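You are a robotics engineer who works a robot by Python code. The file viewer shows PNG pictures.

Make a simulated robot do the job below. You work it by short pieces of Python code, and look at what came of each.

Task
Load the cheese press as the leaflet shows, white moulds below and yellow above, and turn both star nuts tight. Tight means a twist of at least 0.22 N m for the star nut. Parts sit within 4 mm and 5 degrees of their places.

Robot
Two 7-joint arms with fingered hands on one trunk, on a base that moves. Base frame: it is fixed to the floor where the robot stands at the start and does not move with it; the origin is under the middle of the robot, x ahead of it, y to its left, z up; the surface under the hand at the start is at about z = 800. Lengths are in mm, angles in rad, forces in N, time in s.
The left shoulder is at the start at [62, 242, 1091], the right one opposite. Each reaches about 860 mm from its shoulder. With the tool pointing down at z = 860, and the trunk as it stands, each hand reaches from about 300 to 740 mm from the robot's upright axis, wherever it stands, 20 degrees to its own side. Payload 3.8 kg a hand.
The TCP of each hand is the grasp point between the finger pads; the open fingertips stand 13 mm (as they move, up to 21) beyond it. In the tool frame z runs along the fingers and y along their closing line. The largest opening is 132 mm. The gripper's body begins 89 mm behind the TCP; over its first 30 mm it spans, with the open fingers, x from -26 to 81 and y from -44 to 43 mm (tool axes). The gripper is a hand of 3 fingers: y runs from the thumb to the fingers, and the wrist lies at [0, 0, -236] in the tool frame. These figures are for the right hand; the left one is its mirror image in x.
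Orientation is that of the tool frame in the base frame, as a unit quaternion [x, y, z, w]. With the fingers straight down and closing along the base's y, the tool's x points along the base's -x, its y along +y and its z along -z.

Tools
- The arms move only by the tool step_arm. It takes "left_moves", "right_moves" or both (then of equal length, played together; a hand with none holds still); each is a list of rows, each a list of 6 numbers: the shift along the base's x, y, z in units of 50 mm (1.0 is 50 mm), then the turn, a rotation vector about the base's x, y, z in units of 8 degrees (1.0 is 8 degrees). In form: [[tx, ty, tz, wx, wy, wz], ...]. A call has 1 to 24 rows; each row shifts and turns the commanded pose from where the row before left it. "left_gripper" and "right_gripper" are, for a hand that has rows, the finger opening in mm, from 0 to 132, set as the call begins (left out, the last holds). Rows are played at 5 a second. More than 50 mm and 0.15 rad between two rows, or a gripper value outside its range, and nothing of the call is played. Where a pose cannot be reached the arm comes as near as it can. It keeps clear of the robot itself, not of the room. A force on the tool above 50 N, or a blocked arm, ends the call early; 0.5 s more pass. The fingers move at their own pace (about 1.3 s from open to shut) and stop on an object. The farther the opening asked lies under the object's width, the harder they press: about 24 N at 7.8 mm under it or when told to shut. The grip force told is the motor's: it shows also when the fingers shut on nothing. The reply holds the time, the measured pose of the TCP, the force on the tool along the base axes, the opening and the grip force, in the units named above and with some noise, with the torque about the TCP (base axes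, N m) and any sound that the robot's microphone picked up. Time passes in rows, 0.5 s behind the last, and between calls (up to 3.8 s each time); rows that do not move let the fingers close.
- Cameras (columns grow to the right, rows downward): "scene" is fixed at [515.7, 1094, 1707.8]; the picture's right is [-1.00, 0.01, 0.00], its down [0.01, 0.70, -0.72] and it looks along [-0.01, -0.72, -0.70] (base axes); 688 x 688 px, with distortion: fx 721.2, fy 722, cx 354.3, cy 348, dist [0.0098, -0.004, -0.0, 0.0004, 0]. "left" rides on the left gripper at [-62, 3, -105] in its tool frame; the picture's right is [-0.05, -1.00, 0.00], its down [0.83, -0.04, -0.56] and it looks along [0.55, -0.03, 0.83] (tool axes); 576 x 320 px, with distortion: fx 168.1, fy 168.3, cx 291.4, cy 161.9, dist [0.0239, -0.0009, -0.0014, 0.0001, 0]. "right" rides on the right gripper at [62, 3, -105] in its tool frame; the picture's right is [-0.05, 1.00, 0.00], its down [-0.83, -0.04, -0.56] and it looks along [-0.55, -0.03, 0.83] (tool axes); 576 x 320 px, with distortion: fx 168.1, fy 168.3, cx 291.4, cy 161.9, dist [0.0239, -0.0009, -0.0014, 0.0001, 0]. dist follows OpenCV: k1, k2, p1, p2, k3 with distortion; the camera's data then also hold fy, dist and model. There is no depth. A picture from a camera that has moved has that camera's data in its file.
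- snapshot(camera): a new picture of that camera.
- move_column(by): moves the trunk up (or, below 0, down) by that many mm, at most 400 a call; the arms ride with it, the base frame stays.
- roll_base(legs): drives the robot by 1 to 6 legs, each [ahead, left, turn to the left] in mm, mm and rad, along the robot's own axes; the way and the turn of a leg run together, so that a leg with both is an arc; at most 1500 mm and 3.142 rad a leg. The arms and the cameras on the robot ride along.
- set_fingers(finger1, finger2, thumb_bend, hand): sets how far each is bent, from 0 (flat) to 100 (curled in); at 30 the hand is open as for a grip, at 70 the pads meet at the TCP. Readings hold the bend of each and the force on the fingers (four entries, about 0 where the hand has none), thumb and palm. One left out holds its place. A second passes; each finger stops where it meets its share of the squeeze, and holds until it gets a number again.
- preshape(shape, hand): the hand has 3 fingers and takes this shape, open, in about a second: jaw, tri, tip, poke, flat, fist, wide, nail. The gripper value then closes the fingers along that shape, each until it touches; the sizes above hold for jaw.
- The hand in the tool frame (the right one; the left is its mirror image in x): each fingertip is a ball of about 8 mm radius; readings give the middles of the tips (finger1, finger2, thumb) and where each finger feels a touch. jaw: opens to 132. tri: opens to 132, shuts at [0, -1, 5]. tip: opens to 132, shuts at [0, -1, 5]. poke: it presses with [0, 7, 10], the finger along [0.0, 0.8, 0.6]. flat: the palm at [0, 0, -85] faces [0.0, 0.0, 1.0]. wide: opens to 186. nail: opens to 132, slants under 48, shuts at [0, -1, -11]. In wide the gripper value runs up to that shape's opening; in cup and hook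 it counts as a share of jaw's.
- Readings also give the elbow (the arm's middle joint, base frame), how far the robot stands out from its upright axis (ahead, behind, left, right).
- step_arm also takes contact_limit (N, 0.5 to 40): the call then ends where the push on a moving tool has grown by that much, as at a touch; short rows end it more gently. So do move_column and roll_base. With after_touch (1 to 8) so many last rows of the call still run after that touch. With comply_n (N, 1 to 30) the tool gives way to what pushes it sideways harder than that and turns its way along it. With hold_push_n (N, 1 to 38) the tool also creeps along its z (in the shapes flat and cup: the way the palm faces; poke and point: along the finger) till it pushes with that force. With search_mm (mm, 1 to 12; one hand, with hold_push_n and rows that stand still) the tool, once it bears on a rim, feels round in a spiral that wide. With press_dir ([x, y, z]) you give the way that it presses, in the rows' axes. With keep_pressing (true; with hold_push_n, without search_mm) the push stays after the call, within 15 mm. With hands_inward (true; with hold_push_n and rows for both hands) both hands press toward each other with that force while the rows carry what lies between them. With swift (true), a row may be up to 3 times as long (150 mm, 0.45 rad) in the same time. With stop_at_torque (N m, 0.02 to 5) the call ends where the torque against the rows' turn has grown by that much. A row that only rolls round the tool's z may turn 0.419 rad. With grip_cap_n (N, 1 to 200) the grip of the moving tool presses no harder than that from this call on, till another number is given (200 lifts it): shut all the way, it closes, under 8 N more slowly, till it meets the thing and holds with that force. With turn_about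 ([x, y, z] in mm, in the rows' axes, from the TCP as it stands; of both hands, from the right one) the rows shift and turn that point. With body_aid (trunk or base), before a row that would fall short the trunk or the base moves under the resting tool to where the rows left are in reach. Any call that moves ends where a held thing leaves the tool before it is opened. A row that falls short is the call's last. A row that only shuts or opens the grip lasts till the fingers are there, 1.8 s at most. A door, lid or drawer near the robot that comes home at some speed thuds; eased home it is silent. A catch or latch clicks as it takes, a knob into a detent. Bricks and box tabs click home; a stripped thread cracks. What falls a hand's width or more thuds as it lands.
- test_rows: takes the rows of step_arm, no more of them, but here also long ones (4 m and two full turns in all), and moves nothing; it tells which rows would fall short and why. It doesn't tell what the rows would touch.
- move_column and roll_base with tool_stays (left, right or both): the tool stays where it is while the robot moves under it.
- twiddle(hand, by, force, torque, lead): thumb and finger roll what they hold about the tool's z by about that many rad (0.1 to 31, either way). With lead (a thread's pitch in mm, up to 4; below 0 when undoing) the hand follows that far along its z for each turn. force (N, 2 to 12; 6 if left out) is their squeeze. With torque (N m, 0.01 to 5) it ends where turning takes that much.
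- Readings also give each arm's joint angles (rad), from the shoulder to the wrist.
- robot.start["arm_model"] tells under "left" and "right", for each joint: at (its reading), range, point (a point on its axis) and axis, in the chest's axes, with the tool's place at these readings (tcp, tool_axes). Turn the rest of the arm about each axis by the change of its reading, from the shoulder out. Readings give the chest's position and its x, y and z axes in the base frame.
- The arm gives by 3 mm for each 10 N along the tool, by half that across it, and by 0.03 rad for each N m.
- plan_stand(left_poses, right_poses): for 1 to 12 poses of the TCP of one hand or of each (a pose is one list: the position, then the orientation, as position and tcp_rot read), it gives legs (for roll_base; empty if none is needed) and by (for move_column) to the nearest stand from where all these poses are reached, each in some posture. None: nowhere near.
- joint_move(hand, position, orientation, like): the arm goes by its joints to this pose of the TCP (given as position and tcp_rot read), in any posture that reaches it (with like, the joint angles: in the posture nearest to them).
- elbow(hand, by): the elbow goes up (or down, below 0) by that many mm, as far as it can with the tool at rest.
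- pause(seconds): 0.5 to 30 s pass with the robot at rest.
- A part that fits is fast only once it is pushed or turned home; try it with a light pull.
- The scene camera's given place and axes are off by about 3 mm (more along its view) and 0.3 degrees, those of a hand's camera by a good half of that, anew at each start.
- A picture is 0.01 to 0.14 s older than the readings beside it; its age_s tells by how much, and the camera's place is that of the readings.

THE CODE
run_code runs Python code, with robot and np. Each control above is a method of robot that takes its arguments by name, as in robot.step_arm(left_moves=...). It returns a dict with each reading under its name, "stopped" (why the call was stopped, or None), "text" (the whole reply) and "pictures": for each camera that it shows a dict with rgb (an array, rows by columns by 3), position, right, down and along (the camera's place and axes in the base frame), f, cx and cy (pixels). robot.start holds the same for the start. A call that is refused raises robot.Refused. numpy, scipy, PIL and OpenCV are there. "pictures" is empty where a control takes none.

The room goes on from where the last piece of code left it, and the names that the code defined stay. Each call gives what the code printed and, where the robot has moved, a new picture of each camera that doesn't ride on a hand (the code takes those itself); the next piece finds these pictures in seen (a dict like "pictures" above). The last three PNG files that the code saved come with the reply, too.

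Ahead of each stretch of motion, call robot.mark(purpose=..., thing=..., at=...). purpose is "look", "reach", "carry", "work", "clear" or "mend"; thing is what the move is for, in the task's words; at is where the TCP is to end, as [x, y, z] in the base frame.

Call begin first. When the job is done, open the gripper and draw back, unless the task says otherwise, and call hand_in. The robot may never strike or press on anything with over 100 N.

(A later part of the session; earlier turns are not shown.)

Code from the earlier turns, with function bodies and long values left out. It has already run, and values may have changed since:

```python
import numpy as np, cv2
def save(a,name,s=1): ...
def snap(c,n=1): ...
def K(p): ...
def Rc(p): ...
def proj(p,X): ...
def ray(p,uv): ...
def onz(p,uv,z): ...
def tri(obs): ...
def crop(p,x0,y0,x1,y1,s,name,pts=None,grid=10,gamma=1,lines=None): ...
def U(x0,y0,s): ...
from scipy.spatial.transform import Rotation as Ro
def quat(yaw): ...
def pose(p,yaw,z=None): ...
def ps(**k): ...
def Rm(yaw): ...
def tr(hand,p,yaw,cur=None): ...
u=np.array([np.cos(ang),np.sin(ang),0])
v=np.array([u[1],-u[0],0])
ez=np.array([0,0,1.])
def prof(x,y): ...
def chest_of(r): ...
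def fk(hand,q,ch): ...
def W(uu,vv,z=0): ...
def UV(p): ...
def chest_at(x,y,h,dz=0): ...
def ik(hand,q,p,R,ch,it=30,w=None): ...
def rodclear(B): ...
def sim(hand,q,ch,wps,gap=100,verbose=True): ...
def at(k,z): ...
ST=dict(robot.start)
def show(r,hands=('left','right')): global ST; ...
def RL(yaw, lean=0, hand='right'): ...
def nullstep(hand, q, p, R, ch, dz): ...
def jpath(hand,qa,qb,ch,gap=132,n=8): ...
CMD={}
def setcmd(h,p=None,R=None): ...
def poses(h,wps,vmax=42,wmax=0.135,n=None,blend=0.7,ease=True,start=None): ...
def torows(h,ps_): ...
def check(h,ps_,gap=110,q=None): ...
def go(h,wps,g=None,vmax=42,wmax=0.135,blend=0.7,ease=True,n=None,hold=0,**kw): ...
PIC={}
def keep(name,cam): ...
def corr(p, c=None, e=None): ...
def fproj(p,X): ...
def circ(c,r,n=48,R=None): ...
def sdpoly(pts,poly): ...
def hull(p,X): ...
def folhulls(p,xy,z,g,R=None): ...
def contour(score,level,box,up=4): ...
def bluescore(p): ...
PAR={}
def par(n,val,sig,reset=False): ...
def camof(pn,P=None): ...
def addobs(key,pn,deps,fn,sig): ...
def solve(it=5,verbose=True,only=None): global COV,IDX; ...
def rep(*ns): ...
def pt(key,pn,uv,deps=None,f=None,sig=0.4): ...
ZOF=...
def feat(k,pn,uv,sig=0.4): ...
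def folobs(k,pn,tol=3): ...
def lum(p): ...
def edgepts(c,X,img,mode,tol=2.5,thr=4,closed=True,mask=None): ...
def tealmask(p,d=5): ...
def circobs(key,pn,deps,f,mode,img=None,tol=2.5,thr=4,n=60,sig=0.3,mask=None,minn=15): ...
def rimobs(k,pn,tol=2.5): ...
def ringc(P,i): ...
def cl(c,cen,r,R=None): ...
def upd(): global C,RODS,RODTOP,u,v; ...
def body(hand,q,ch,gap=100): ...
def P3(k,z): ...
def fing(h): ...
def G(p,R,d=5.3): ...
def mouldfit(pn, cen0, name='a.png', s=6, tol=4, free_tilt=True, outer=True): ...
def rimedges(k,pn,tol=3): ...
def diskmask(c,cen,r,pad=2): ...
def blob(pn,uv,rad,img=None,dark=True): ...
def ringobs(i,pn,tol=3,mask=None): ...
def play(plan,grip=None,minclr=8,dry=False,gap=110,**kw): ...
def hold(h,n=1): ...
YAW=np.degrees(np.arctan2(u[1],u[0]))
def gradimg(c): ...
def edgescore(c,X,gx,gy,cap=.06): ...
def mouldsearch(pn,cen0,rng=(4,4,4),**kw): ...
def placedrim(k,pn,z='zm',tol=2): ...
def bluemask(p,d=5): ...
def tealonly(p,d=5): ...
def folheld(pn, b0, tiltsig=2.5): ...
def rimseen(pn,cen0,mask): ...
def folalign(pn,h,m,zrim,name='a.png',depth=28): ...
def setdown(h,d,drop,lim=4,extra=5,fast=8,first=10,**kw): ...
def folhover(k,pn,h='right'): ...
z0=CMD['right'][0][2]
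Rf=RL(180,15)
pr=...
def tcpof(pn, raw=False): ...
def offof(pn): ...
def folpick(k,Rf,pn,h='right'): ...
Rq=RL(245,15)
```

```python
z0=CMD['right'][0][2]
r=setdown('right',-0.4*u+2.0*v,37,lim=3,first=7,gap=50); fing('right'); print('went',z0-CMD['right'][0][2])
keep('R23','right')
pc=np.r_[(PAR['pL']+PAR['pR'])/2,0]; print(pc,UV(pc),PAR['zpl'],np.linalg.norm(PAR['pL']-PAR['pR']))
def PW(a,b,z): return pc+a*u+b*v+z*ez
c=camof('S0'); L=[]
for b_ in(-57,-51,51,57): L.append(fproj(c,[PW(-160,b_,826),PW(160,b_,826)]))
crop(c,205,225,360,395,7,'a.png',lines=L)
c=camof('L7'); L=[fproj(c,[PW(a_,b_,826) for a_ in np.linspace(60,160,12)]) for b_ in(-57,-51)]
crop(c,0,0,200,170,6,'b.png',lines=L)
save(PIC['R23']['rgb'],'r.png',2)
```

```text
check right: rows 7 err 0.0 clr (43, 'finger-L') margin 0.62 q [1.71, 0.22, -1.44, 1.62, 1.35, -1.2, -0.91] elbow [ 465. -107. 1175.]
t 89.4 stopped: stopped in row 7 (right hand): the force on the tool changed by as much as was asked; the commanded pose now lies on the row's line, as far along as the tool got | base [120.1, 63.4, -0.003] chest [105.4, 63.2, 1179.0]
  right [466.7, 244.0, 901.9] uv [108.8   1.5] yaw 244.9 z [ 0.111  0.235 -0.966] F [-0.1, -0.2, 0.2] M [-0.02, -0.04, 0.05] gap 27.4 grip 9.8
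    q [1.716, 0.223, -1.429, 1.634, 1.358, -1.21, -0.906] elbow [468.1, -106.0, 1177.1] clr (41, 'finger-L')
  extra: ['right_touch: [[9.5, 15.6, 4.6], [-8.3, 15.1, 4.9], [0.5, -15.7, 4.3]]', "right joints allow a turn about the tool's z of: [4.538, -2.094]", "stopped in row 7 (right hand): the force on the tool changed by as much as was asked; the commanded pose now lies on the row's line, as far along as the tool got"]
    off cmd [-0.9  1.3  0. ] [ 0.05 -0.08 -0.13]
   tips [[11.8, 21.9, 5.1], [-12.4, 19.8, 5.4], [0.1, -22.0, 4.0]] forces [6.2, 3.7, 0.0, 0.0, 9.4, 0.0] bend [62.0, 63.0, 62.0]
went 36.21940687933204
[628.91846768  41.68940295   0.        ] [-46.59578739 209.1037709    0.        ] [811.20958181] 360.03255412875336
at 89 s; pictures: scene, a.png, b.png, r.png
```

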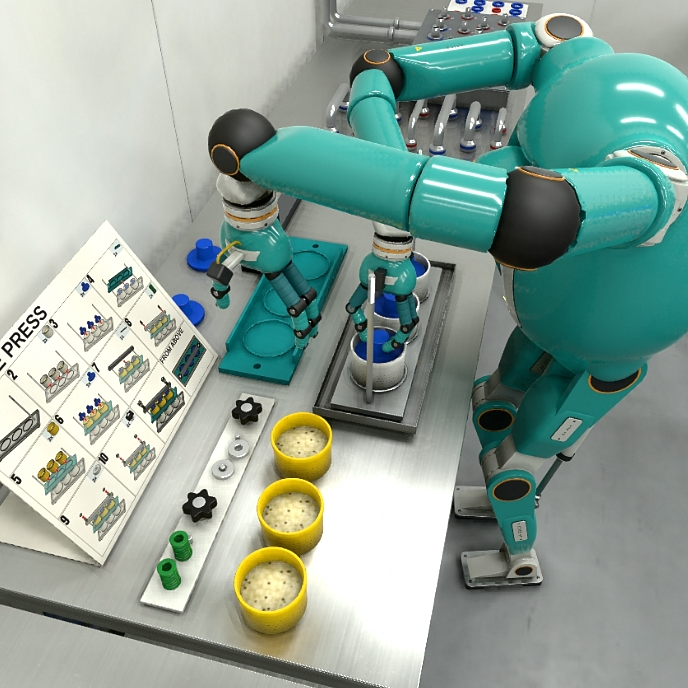

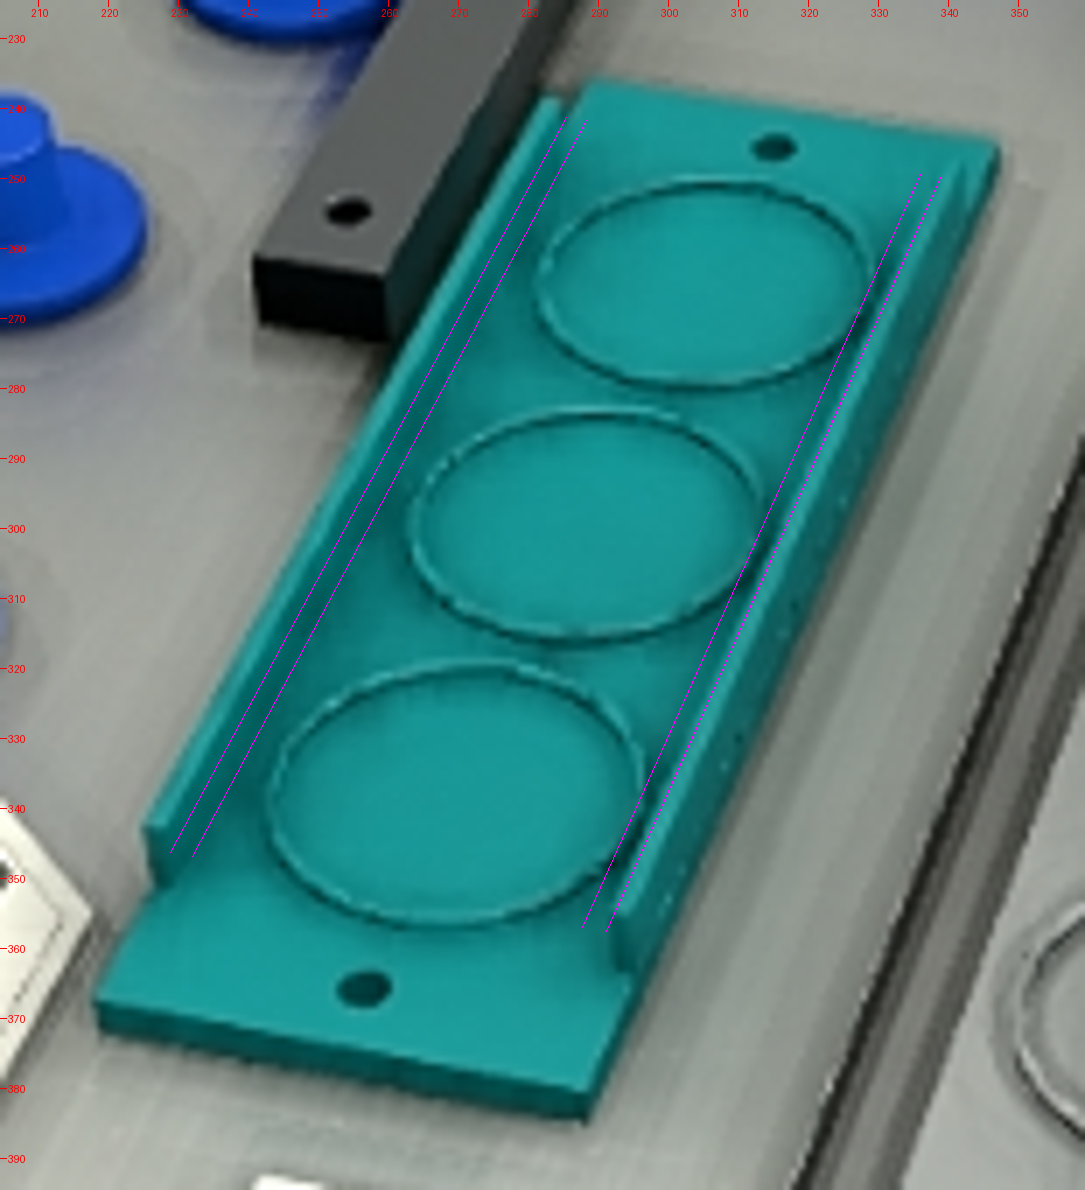

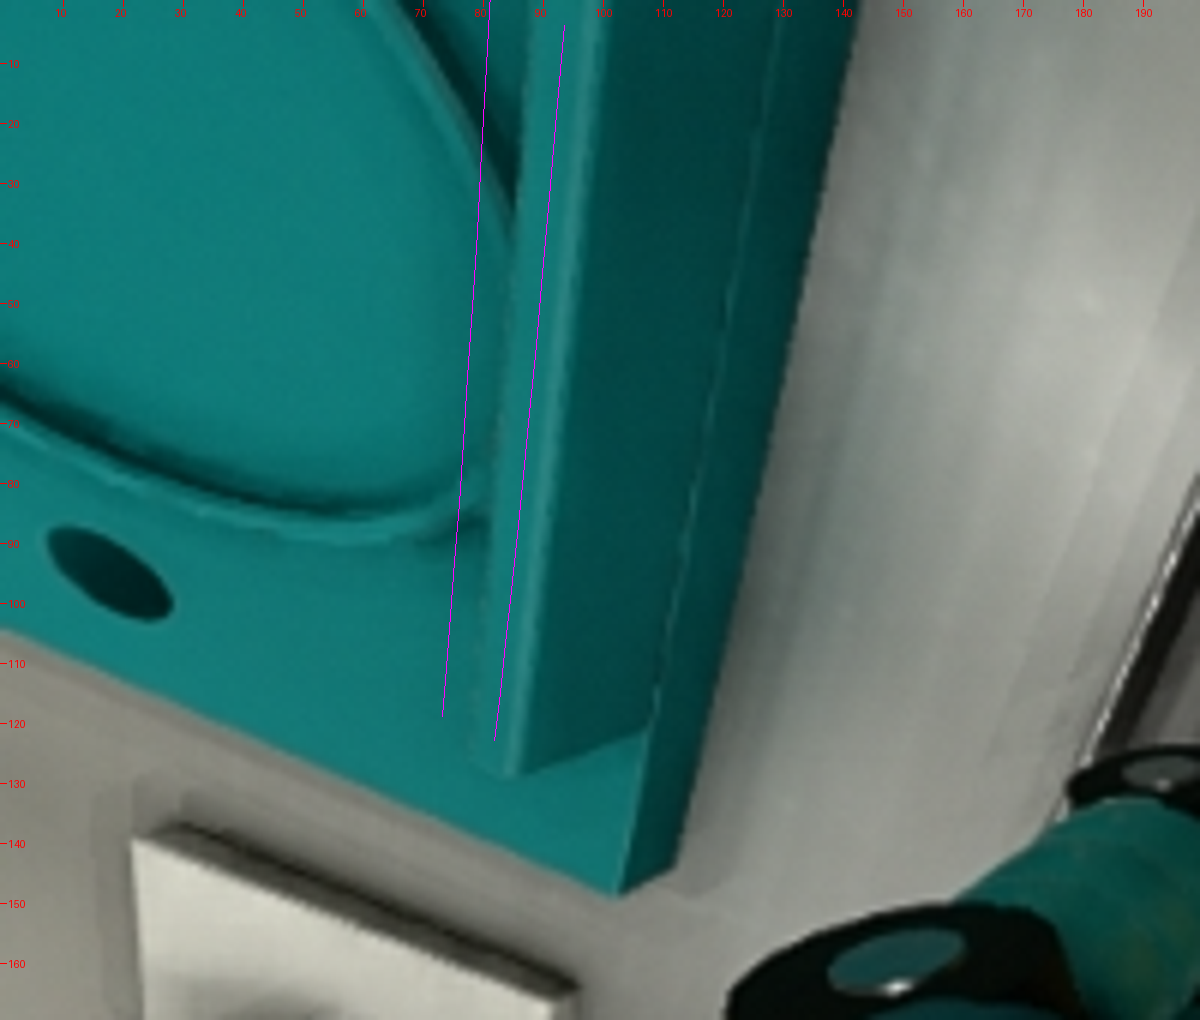

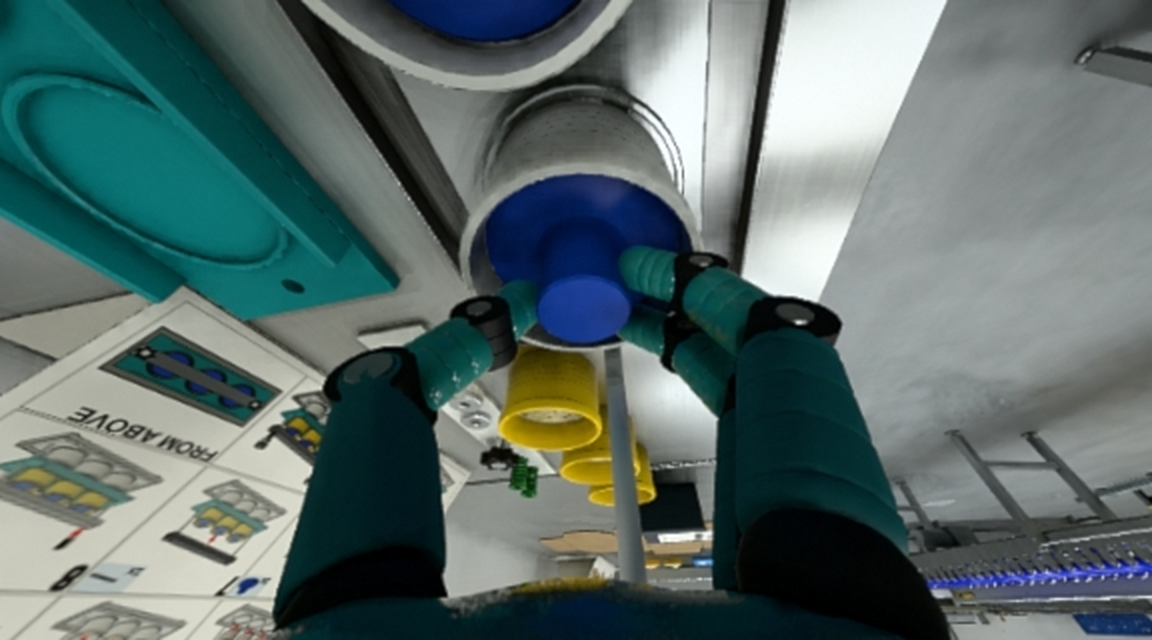

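```python
l7=U(0,0,6); s0=U(205,225,7); c7=camof('L7'); c0=camof('S0'); zp=PAR['zpl'][0]
def PUV(X): d=X-pc; return np.array([d@u,d@v,X[2]]).round(1)
print('corner',PUV(onz(c7,l7(619,893),zp)[0]),'rail foot',PUV(onz(c7,l7(648,728),zp)[0]))
print('rail top',PUV(tri([(c7,l7(523,775)),(c0,s0(631,916))])[0]), 'bottom',PUV(tri([(c7,l7(677,866)),(c0,s0(590,1122))])[0]))
print([PUV(x_) for x_ in onz(c0,[s0(93,997),s0(590,1097),s0(1000,146),s0(590,78)],zp)])
print('rail inner',PUV(onz(c7,l7(475,760),831)[0]))
# hole radius
q=edgepts(c7,circ(P3('pL',zp),6,40),lum(c7),'up',5,3); X=onz(c7,q,zp); print('hole r',np.linalg.norm(X-X.mean(0),axis=1).mean(),X.mean(0))
c=camof('R6')
# rod width in near views
for pn,row,rod in(('R10',260,'rodL'),('R13',260,'rodR'),('R16',240,'rodR')):
    c=camof(pn); Z=np.linspace(850,1086,400); uvs=fproj(c,np.c_[np.tile(PAR[rod],(400,1)),Z]); i=abs(uvs[:,1]-row).argmin(); X=np.r_[PAR[rod],Z[i]]
    dep=(X-c['position'])@c['R'][2]; print(pn,uvs[i].round(1),'mm/px',(dep/c['f']).round(3),lum(c)[row,int(uvs[i,0])-10:int(uvs[i,0])+12].round().astype(int).tolist(),int(uvs[i,0])-10)
c=camof('L15'); crop(c,215,215,265,265,16,'a.png',lines=[cl(c,P3('rodL',PAR['zrod']),5)])
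c=camof('L2'); crop(c,310,40,360,75,16,'b.png',lines=[cl(c,P3('rodL',PAR['zrod']),5)])
c=camof('R2'); crop(c,168,0,228,35,16,'c.png',lines=[cl(c,P3('rodR',PAR['zrod']),5)])
```

```text
corner [196.8 -64.9 811.2] rail foot [158.3 -64.4 811.2]
rail top [158.5 -63.7 831.2] bottom [198.4 -63.9 798.9]
[array([198.9,  64. , 811.2]), array([201. , -65.1, 811.2]), array([-197.5,  -64.7,  811.2]), array([-200.3,   63.8,  811.2])]
rail inner [159.9 -58.8 831. ]
hole r 6.232264676224462 [672.72967637 214.9965047  811.20958181]
R10 [293.8 259.9] mm/px 0.841 [142, 143, 143, 144, 141, 126, 120, 118, 114, 109, 103, 98, 91, 86, 81, 79, 130, 225, 248, 246, 246, 246] 283
R13 [296.1 260.1] mm/px 0.846 [120, 155, 171, 135, 128, 94, 64, 68, 74, 81, 88, 94, 100, 105, 109, 113, 109, 106, 126, 138, 138, 138] 286
R16 [298.9 240. ] mm/px 0.88 [101, 99, 98, 99, 97, 66, 61, 64, 69, 71, 74, 78, 81, 85, 89, 93, 83, 72, 68, 59, 51, 52] 288
at 89 s; pictures: a.png, b.png, c.png
```

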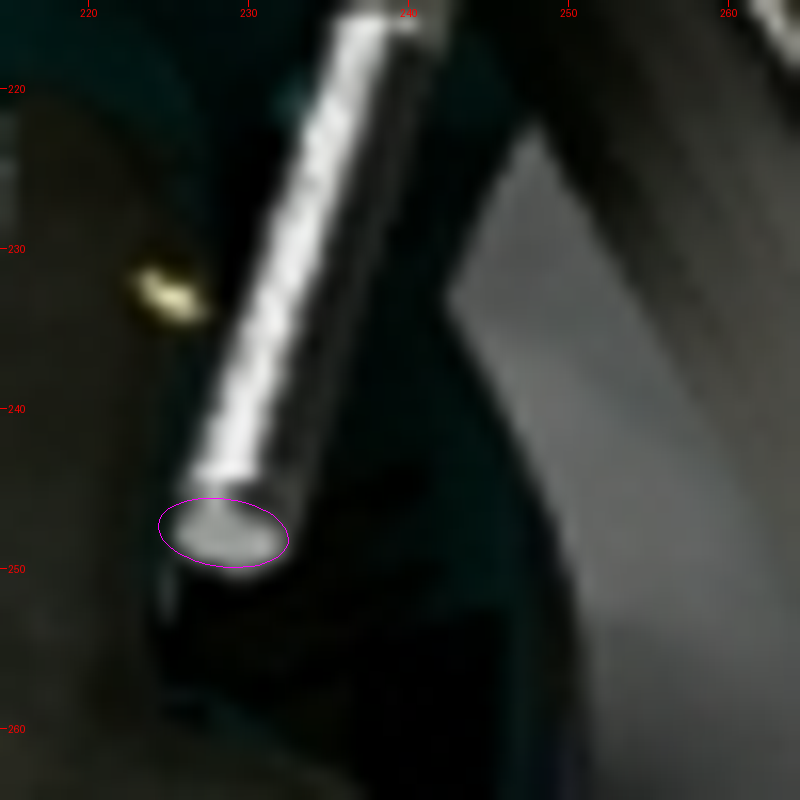

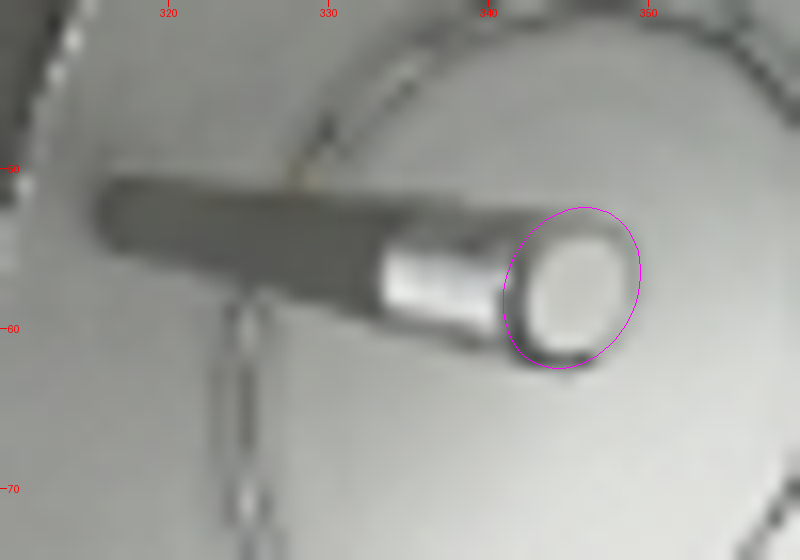

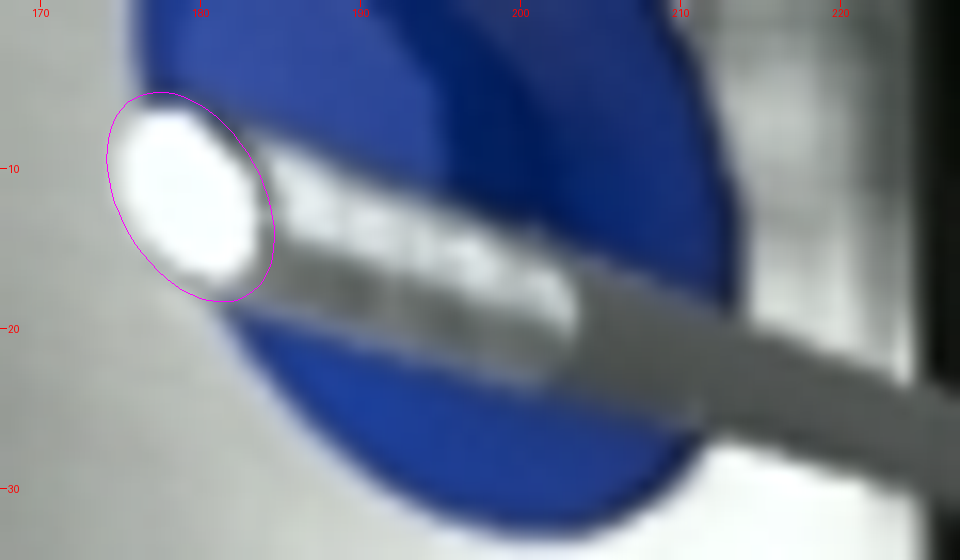

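```python
c=camof('S15'); L=[fproj(c,[W(a_,b_,1078) for a_ in(-200,0)]) for b_ in(-64,-90)]
crop(c,440,130,560,260,8,'a.png',lines=L)
c=camof('L2'); L=[fproj(c,[W(a_,b_,1078) for a_ in np.linspace(-200,0,9)]) for b_ in(-64,-90)]
crop(c,390,130,540,240,7,'b.png',lines=L)
c=camof('L1'); sh=np.array([116.,62.5,0]); L=[fproj(c,[W(a_,b_,1078)-sh for a_ in np.linspace(-200,0,9)]) for b_ in(-64,-90)]
crop(c,390,130,540,240,7,'c.png',lines=L)
```

```text
at 89 s; pictures: a.png, b.png, c.png
```

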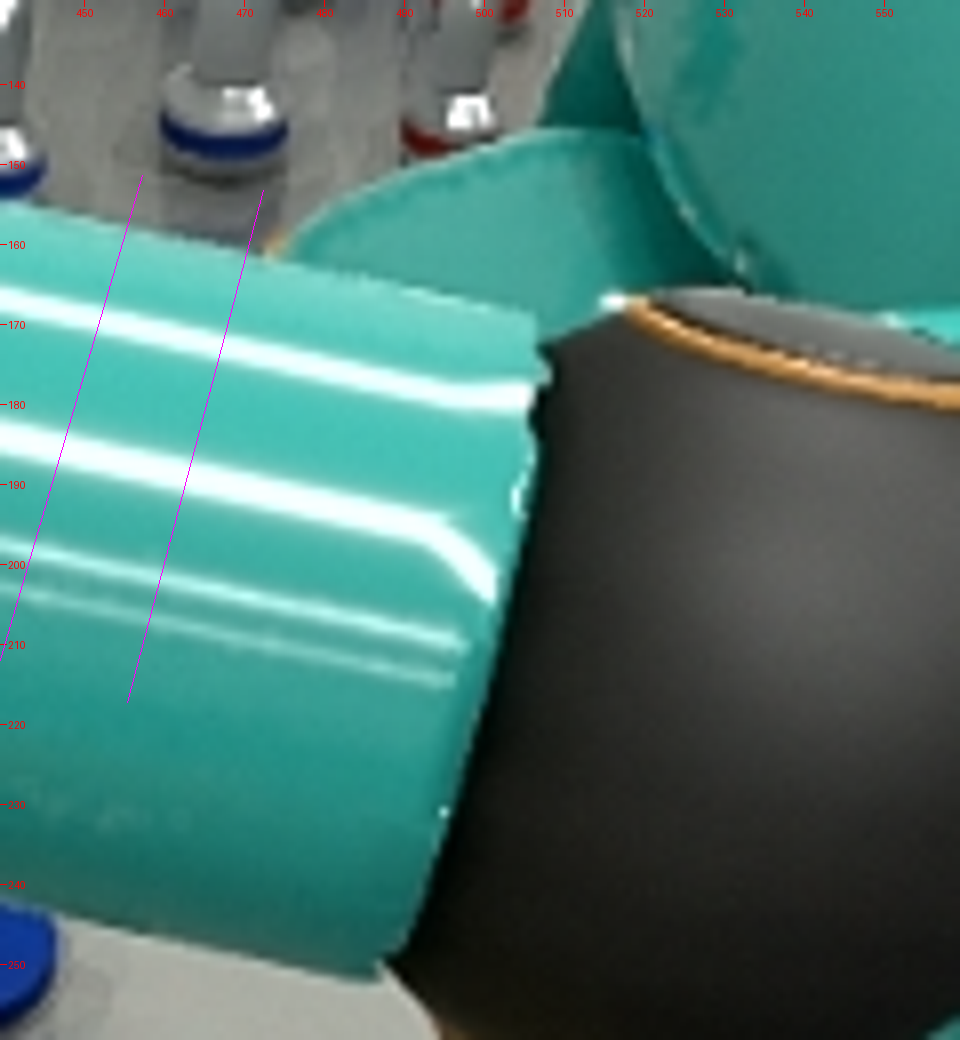

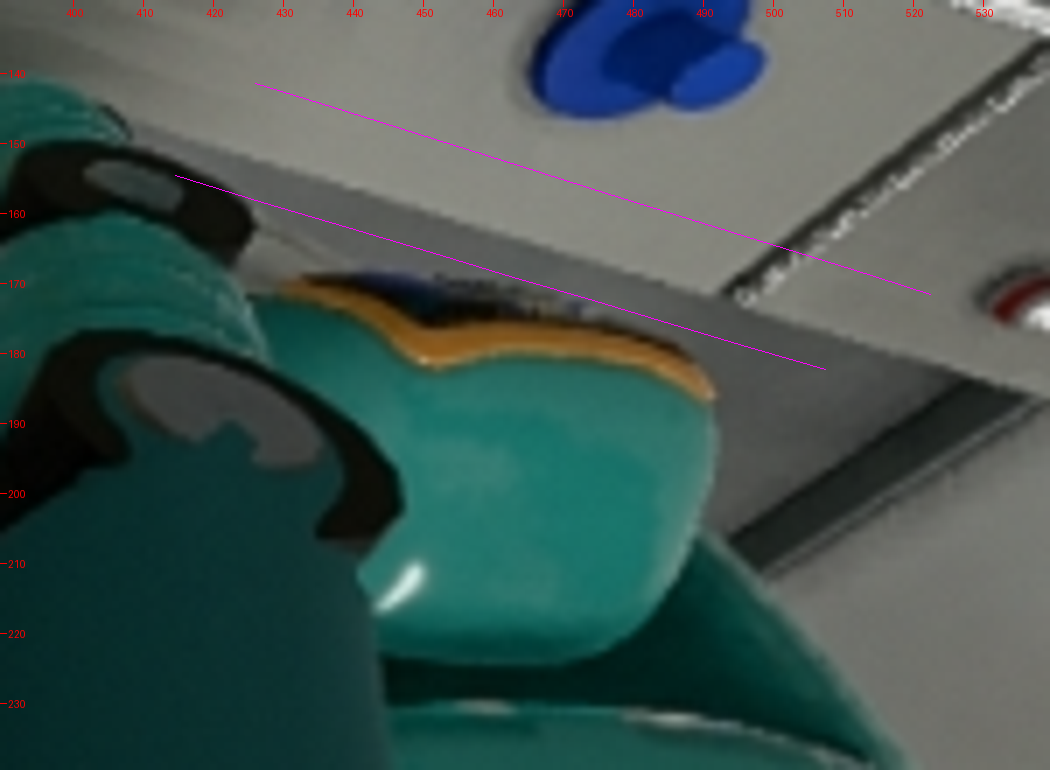

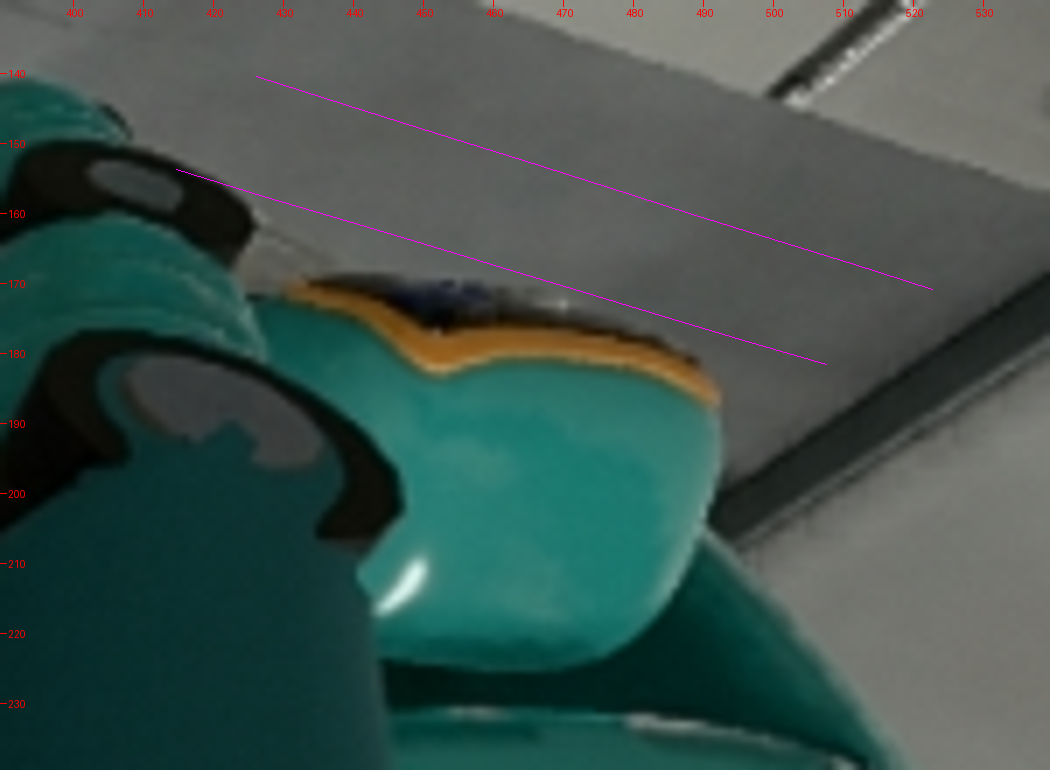

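```python
dp=PAR['pL']-PAR['pR']; YP=np.degrees(np.arctan2(dp[1],dp[0])); print(YP,YAW)
pr=hold('right')+poses('right',[(CMD['right'][0]+[0,0,45],None),(W(70,110,970),RL(205,10)),(W(10,180,955),RL(140,4)),(np.r_[pc[:2],915],YP)],blend=0.8,wmax=0.145)
em,cl_,q=check('right',pr,gap=60)
sim('right',q,chest_of(ST),[('g',np.r_[pc[:2],825],YP),('up',np.r_[pc[:2],900],YP),('via',W(-10,130,1110),YAW),('h',W(0,0,1125),YAW),('in',W(0,0,929),YAW)],gap=140)
robot.mark(purpose='reach',thing='teal plate',at=np.r_[pc[:2],825].tolist())
r=play({'right':pr},grip={'right':50},gap=70)
r=show(robot.preshape(shape='wide',hand='right'),('right',)); fing('right')
keep('R24','right'); keep('L24','left'); keep('S24','scene')
save(PIC['R24']['rgb'],'r.png',2)
```

```text
75.53226766785181 75.40453049292938
  check right: rows 24 err 0.0 clr (40, 'finger-L') margin 0.49 q [1.65, 0.54, -1.38, 1.31, 1.59, -1.45, 1.36] elbow [ 470. -209. 1186.]
g        err   0.0 clr (102, 'fore-R') q [1.52, 0.46, -1.45, 1.22, 1.5, -1.32, 1.33] elbow [ 466. -198. 1137.]
up       err   0.0 clr (106, 'fore-R') q [1.63, 0.53, -1.4, 1.3, 1.57, -1.43, 1.36] elbow [ 470. -208. 1178.]
via      err   0.0 clr (127, 'fore-R') q [1.96, 0.54, -1.21, 1.39, 1.83, -1.73, 1.56] elbow [ 458. -179. 1293.]
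h        err   0.0 clr (158, 'finger-R') q [2.05, 0.49, -1.15, 1.7, 1.94, -1.69, 1.96] elbow [ 450. -157. 1317.]
in       err   0.0 clr (70, 'fore-R') q [1.76, 0.4, -1.42, 1.83, 1.59, -1.42, 2.04] elbow [ 471. -155. 1210.]
  check right: rows 24 err 0.0 clr (38, 'finger-L') margin 0.49 q [1.65, 0.54, -1.38, 1.31, 1.59, -1.45, 1.36] elbow [ 470. -209. 1186.]
t 95.5 stopped: None | base [120.1, 63.4, -0.003] chest [105.4, 63.3, 1179.1]
  right [627.4, 44.3, 914.6] uv [-44.4 207. ] yaw 75.5 z [ 0.     0.003 -1.   ] F [0.6, -0.5, -0.4] M [0.01, -0.01, 0.01] gap 48.8 grip 0.0
    q [1.642, 0.536, -1.375, 1.321, 1.587, -1.456, 1.37] elbow [469.6, -209.6, 1184.2] clr (127, 'fore-R')
  extra: ["right joints allow a turn about the tool's z of: [1.571, -4.363]"]
    off cmd [-1.5  2.6 -0.4] [ 0.16 -0.02 -0.07]
t 96.3 stopped: None | base [120.1, 63.4, -0.003] chest [105.4, 63.2, 1179.1]
  right [627.4, 44.3, 914.5] uv [-44.4 207. ] yaw 75.5 z [ 0.     0.003 -1.   ] F [0.3, -0.3, 0.3] M [-0.01, 0.01, 0.03] gap 153.5 grip 0.0
    q [1.642, 0.536, -1.375, 1.319, 1.587, -1.457, 1.368] elbow [469.6, -209.6, 1184.2] clr (127, 'fore-R')
   tips [[12.1, 99.1, -10.8], [-12.1, 98.0, -10.7], [0.0, -98.0, -11.5]] forces [0.0, 0.1, 0.0, 0.1, 0.0, 0.0] bend [5.0, 5.0, 31.0]
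at 96 s; pictures: scene, r.png
```

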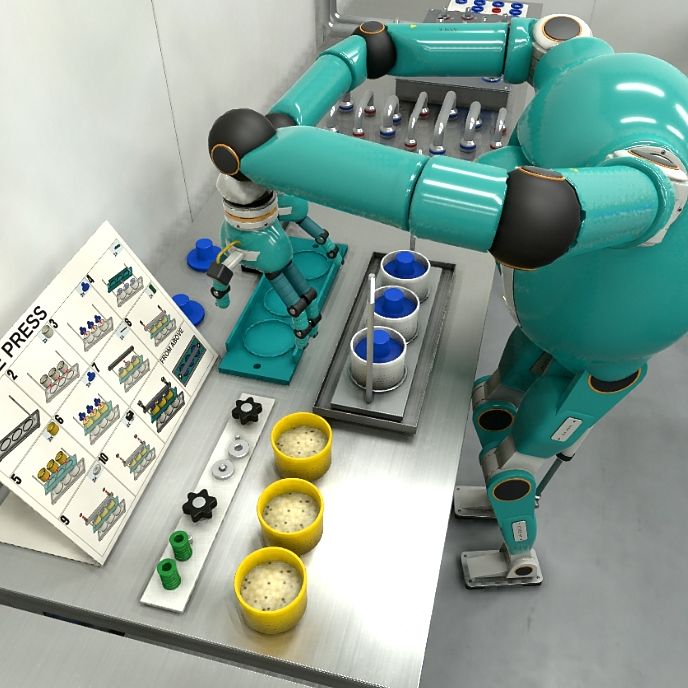

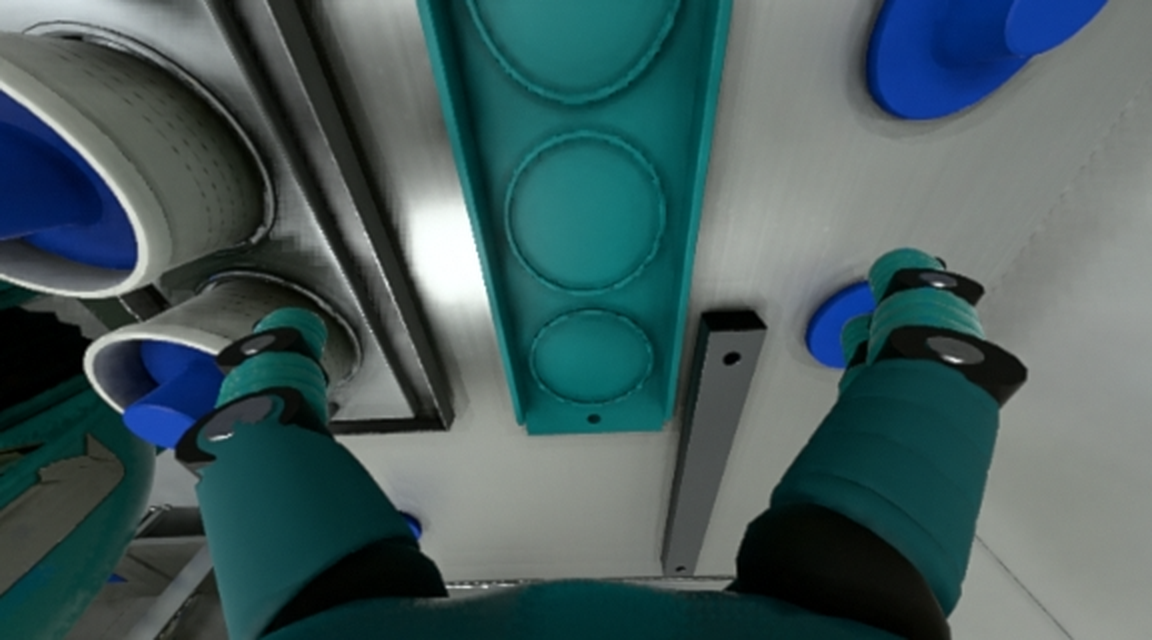

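```python
def holeobs(k,pn,rad,sig=.3):
    c=camof(pn); X=P3(k,PAR[ZOF[k]]); uv=blob(pn,fproj(c,X)[0],rad); 
    uv=uv-(fproj(c,circ(X,6.2)).mean(0)-fproj(c,X)[0]); feat(k,pn,uv,sig); print(k,pn,(uv-fproj(c,X)[0]).round(2))
holeobs('pR','R24',5.5); holeobs('bL','R24',6.5); holeobs('bR','R24',3.5)
for tol in(4,1.5): folobs('fF','R24',tol); solve(3,verbose=False)
upd(); rep('pR','pL','bL','bR','zbm','zpl','e_R24','rodL','rodR')
pc=np.r_[(PAR['pL']+PAR['pR'])/2,0]; dp=PAR['pL']-PAR['pR']; YP=np.degrees(np.arctan2(dp[1],dp[0])); o=offof('R24'); print(YP,o.round(1))
go('right',[(np.r_[pc[:2],825]-0.7*o,YP)],g=152,vmax=22,gap=160); fing('right')
keep('R25','right')
r=go('right',[(CMD['right'][0],None)],g=112,n=1,grip_cap_n=30,gap=140); fing('right'); print(r.get('right_touch'))
save(keep('R26','right')['rgb'],'r.png',2)
```

```text
pR R24 [ 0.03 -0.27]
bL R24 [ 0.38 -0.54]
bR R24 [-0.02 -0.45]
pR [ 583.9 -132.5] +- [0.5 0.6]
pL [673.9 216. ] +- [0.5 0.4]
bL [704.8 -85.5] +- [0.5 0.8]
bR [ 615.1 -434.1] +- [0.7 1.3]
zbm [823.3] +- [1.1]
zpl [811.2] +- [0.9]
e_R24 [-0.1 -0.   0.  -0.8 -0.3 -0.6] +- [0.5 0.5 0.5 1.2 1.3 1.2]
rodL [482.9 312.9] +- [0.4 0.5]
rodR [393.2 -35. ] +- [0.3 0.5]
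75.51804185817106 [-1.5  2.5 -1.2]
  check right: rows 6 err 0.0 clr (103, 'fore-R') margin 0.57 q [1.52, 0.46, -1.44, 1.22, 1.49, -1.33, 1.32] elbow [ 466. -199. 1136.]
t 98.1 stopped: None | base [120.1, 63.4, -0.003] chest [105.2, 63.2, 1179.3]
  right [630.4, 40.8, 825.4] uv [-47.1 210.8] yaw 75.5 z [-0.002  0.003 -1.   ] F [0.0, 0.0, -0.2] M [0.01, -0.03, -0.01] gap 149.5 grip 0.1
    q [1.522, 0.459, -1.449, 1.222, 1.501, -1.325, 1.33] elbow [469.0, -197.5, 1135.6] clr (102, 'fore-R')
  extra: ["right joints allow a turn about the tool's z of: [1.745, -4.189]"]
    off cmd [ 0.5  0.8 -0.4] [ 0.18  0.14 -0.06]
   tips [[11.5, 83.9, -1.2], [-12.4, 83.1, 0.1], [0.3, -85.3, -0.1]] forces [0.0, 0.0, 0.0, 0.0, 0.1, 0.1] bend [21.0, 22.0, 20.0]
  check right: rows 1 err 0.0 clr (103, 'fore-R') margin 0.68 q [1.52, 0.46, -1.45, 1.22, 1.5, -1.32, 1.32] elbow [ 466. -199. 1137.]
t 99.6 stopped: None | base [120.1, 63.4, -0.003] chest [105.5, 63.2, 1179.2]
  right [630.8, 40.6, 825.5] uv [-47.1 211.2] yaw 75.5 z [-0.005  0.004 -1.   ] F [1.3, -0.8, 0.0] M [0.08, 0.23, 0.02] gap 122.4 grip 24.6
    q [1.522, 0.459, -1.447, 1.218, 1.504, -1.326, 1.325] elbow [469.0, -197.5, 1135.6] clr (103, 'fore-R')
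  extra: ['left_mean force: [0.01, -0.14, -0.38]', 'right_mean force: [1.08, -0.06, 0.17]', 'right_touch: [[12.0, 61.3, 3.4], [-12.3, 61.9, 1.7], [0.3, -65.1, -8.5]]', "right joints allow a turn about the tool's z of: [1.745, -4.189]"]
    off cmd [ 0.9  0.6 -0.3] [ 0.2   0.3  -0.06]
   tips [[12.8, 68.0, 5.1], [-12.0, 67.4, 4.6], [0.1, -73.6, 4.9]] forces [14.1, 13.6, 0.1, 0.0, 26.3, 0.0] bend [34.0, 34.0, 32.0]
[[12.0, 61.3, 3.4], [-12.3, 61.9, 1.7], [0.3, -65.1, -8.5]]
at 100 s; pictures: scene, r.png
```

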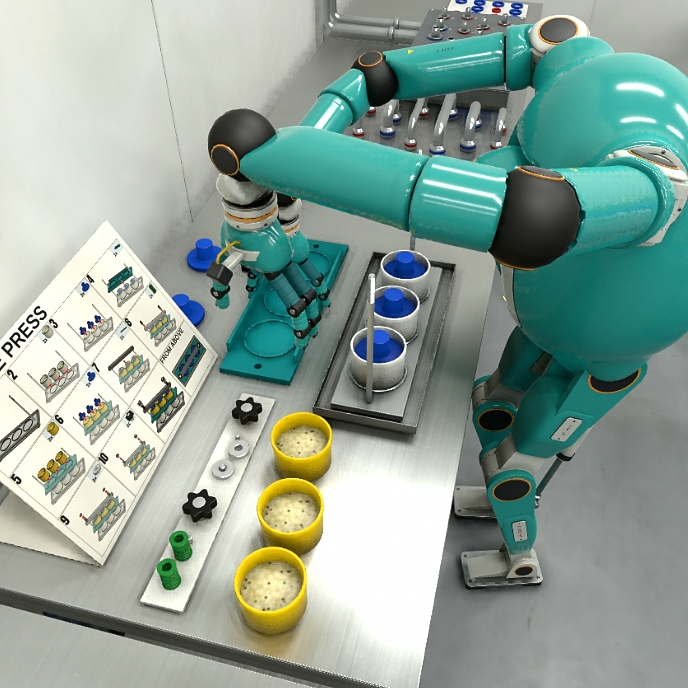

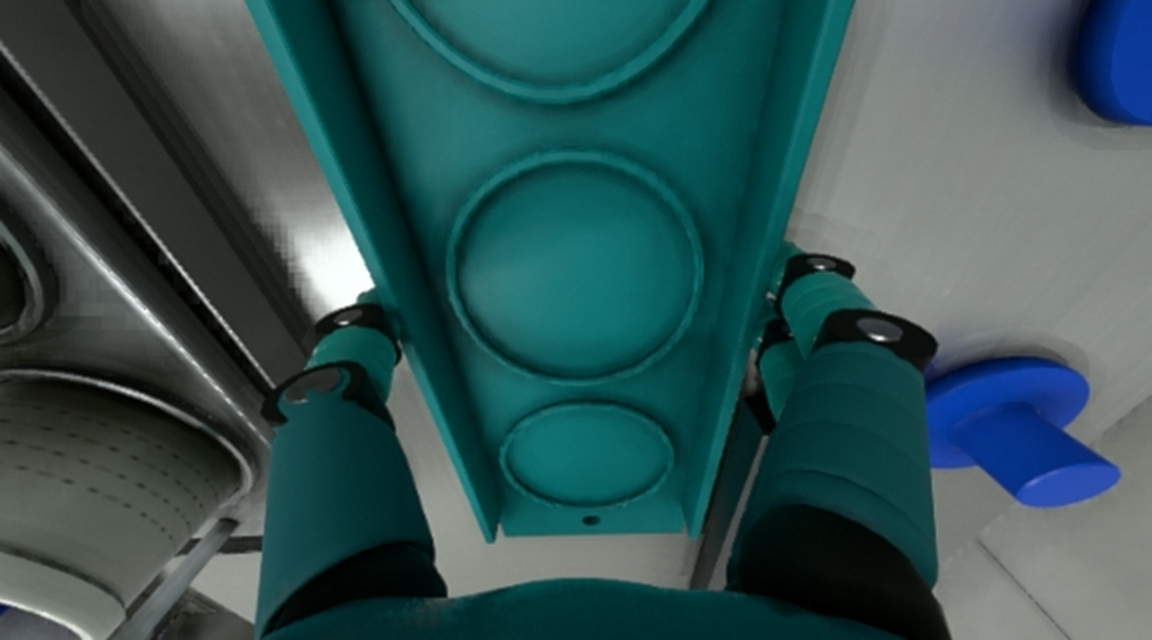

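```python
robot.mark(purpose='carry',thing='teal plate',at=W(0,0,929).tolist())
r=go('right',[(CMD['right'][0]+[0,0,75],None)],vmax=20,gap=140); fing('right'); print(r.get('right_touch'))
save(keep('R27','right')['rgb'],'r.png',2); save(keep('L27','left')['rgb'],'l.png',2)
```

```text
check right: rows 6 err 0.0 clr (105, 'fore-R') margin 0.58 q [1.62, 0.53, -1.39, 1.3, 1.57, -1.43, 1.35] elbow [ 470. -209. 1178.]
t 101.3 stopped: None | base [120.1, 63.4, -0.003] chest [106.8, 63.5, 1178.1]
  right [630.3, 40.6, 903.2] uv [-47.3 210.7] yaw 75.5 z [ 0.     0.003 -1.   ] F [-0.4, -0.9, -7.3] M [-0.03, -0.01, 0.02] gap 122.3 grip 23.2
    q [1.628, 0.532, -1.391, 1.311, 1.576, -1.433, 1.36] elbow [470.5, -208.6, 1175.5] clr (125, 'fore-R')
  extra: ['right_touch: [[11.3, 61.9, 3.6], [-12.1, 61.0, 3.1], [0.3, -66.7, -6.9]]', "right joints allow a turn about the tool's z of: [1.571, -4.363]"]
    off cmd [0.4 0.6 2.4] [ 0.16 -0.02 -0.06]
   tips [[12.8, 68.0, 5.1], [-12.0, 67.4, 4.6], [0.1, -73.6, 4.9]] forces [13.4, 12.6, 0.0, 0.0, 25.5, 0.1] bend [34.0, 34.0, 32.0]
[[11.3, 61.9, 3.6], [-12.1, 61.0, 3.1], [0.3, -66.7, -6.9]]
at 101 s; pictures: scene, r.png, l.png
```

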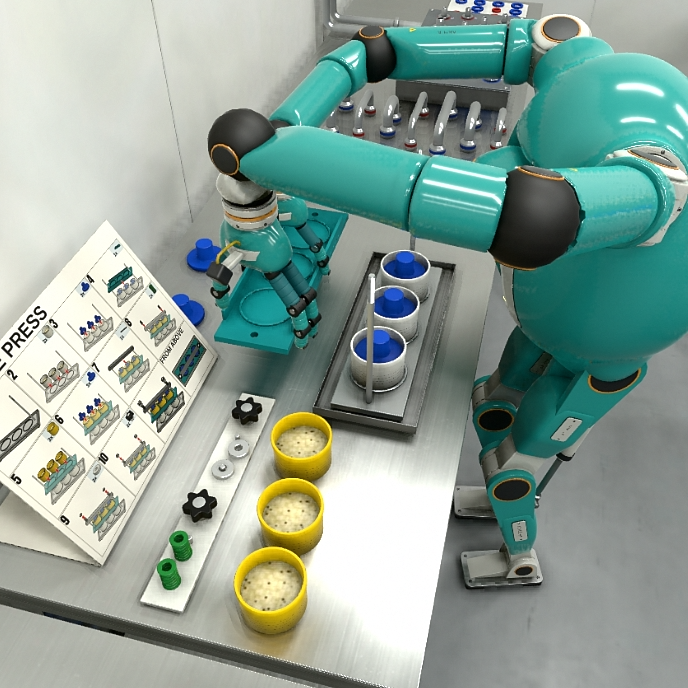

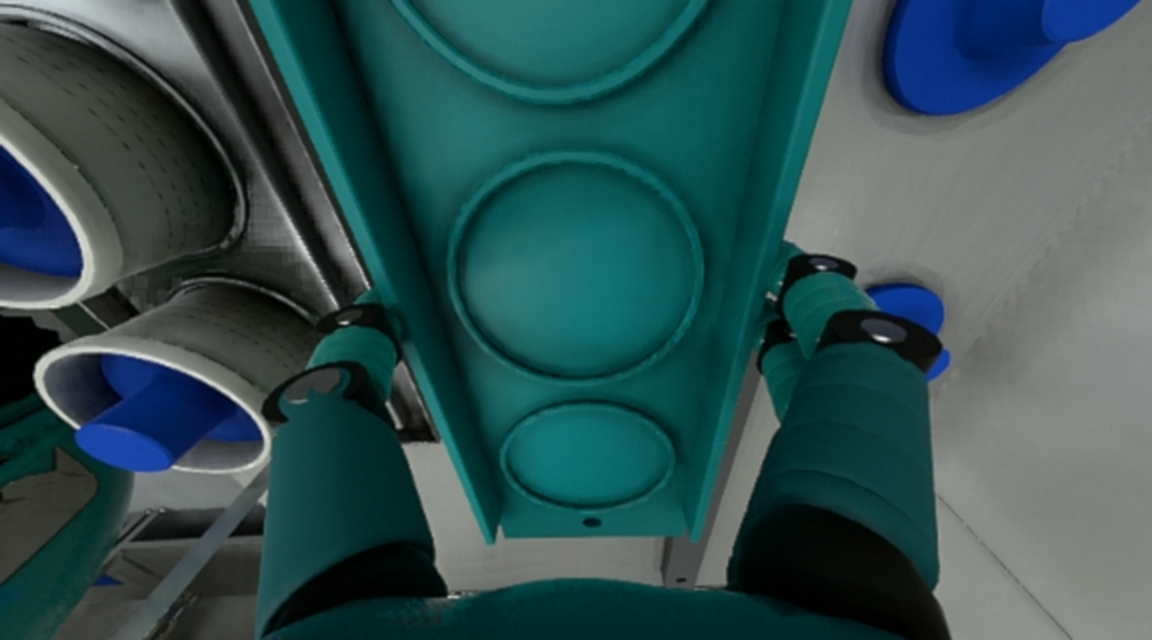

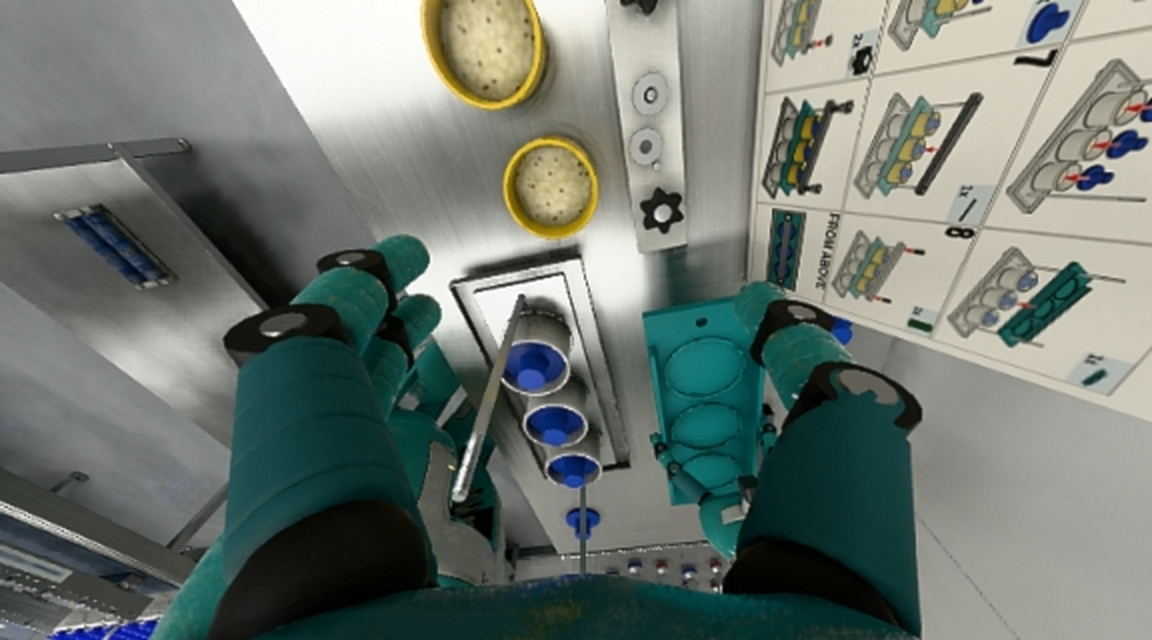

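```python
ps_=poses('right',[(W(-30,185,1090),YAW),(W(-10,125,1150),YAW),(W(0,20,1148),YAW),(W(0,2,1122),YAW)],vmax=34,blend=0.7)
print([UV(p_).round(0).tolist() for p_,_ in ps_])
print(robot.test_rows(right_moves=torows('right',ps_+[(W(0,2,z_),Rm(YAW)) for z_ in(1080,1040,1000,960,929)]))['text'])
r=play({'right':ps_},gap=140); fing('right')
keep('R28','right'); keep('L28','left'); keep('S28','scene')
crop(PIC['R28'],240,235,360,300,10,'a.png',gamma=.8); crop(PIC['L28'],170,190,320,300,8,'b.png',gamma=.7); crop(PIC['S28'],320,200,430,320,8,'c.png')
```

```text
[[-46.0, 208.0, 920.0], [-43.0, 204.0, 952.0], [-40.0, 199.0, 984.0], [-37.0, 195.0, 1016.0], [-34.0, 190.0, 1048.0], [-30.0, 183.0, 1079.0], [-24.0, 168.0, 1105.0], [-17.0, 147.0, 1127.0], [-11.0, 122.0, 1143.0], [-7.0, 92.0, 1149.0], [-4.0, 60.0, 1148.0], [-1.0, 30.0, 1143.0], [-0.0, 11.0, 1131.0], [-0.0, 2.0, 1122.0]]
every row is in reach
right fingertips at the last pose, as now bent (base frame): [[507.0, 135.0, 925.0], [501.0, 111.0, 925.0], [369.0, 158.0, 926.0]]
  check right: rows 14 err 0.0 clr (130, 'fore-R') margin 0.23 q [2.05, 0.49, -1.16, 1.7, 1.94, -1.68, 1.96] elbow [ 451. -157. 1316.]
t 104.5 stopped: None | base [120.1, 63.4, -0.003] chest [107.2, 63.7, 1177.6]
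  right [439.0, 141.0, 1122.6] uv [2.2 0.4] yaw 75.5 z [ 0.002  0.001 -1.   ] F [0.5, -0.3, -6.9] M [-0.02, -0.04, -0.02] gap 122.0 grip 24.2
    q [2.053, 0.489, -1.157, 1.703, 1.944, -1.677, 1.958] elbow [453.2, -155.4, 1315.8] clr (156, 'cam-L')
  extra: ['right_touch: [[11.8, 62.1, 4.9], [-13.4, 62.3, 4.0], [0.6, -65.4, -6.2]]', "right joints allow a turn about the tool's z of: [1.571, -5.061]"]
    off cmd [-1.   2.5  0.6] [ 0.07 -0.09  0.05]
   tips [[12.8, 68.0, 5.1], [-12.0, 67.4, 4.6], [0.2, -74.1, 4.1]] forces [12.7, 12.7, 0.0, 0.1, 25.1, 0.1] bend [34.0, 34.0, 32.0]
at 105 s; pictures: scene, a.png, b.png, c.png
```

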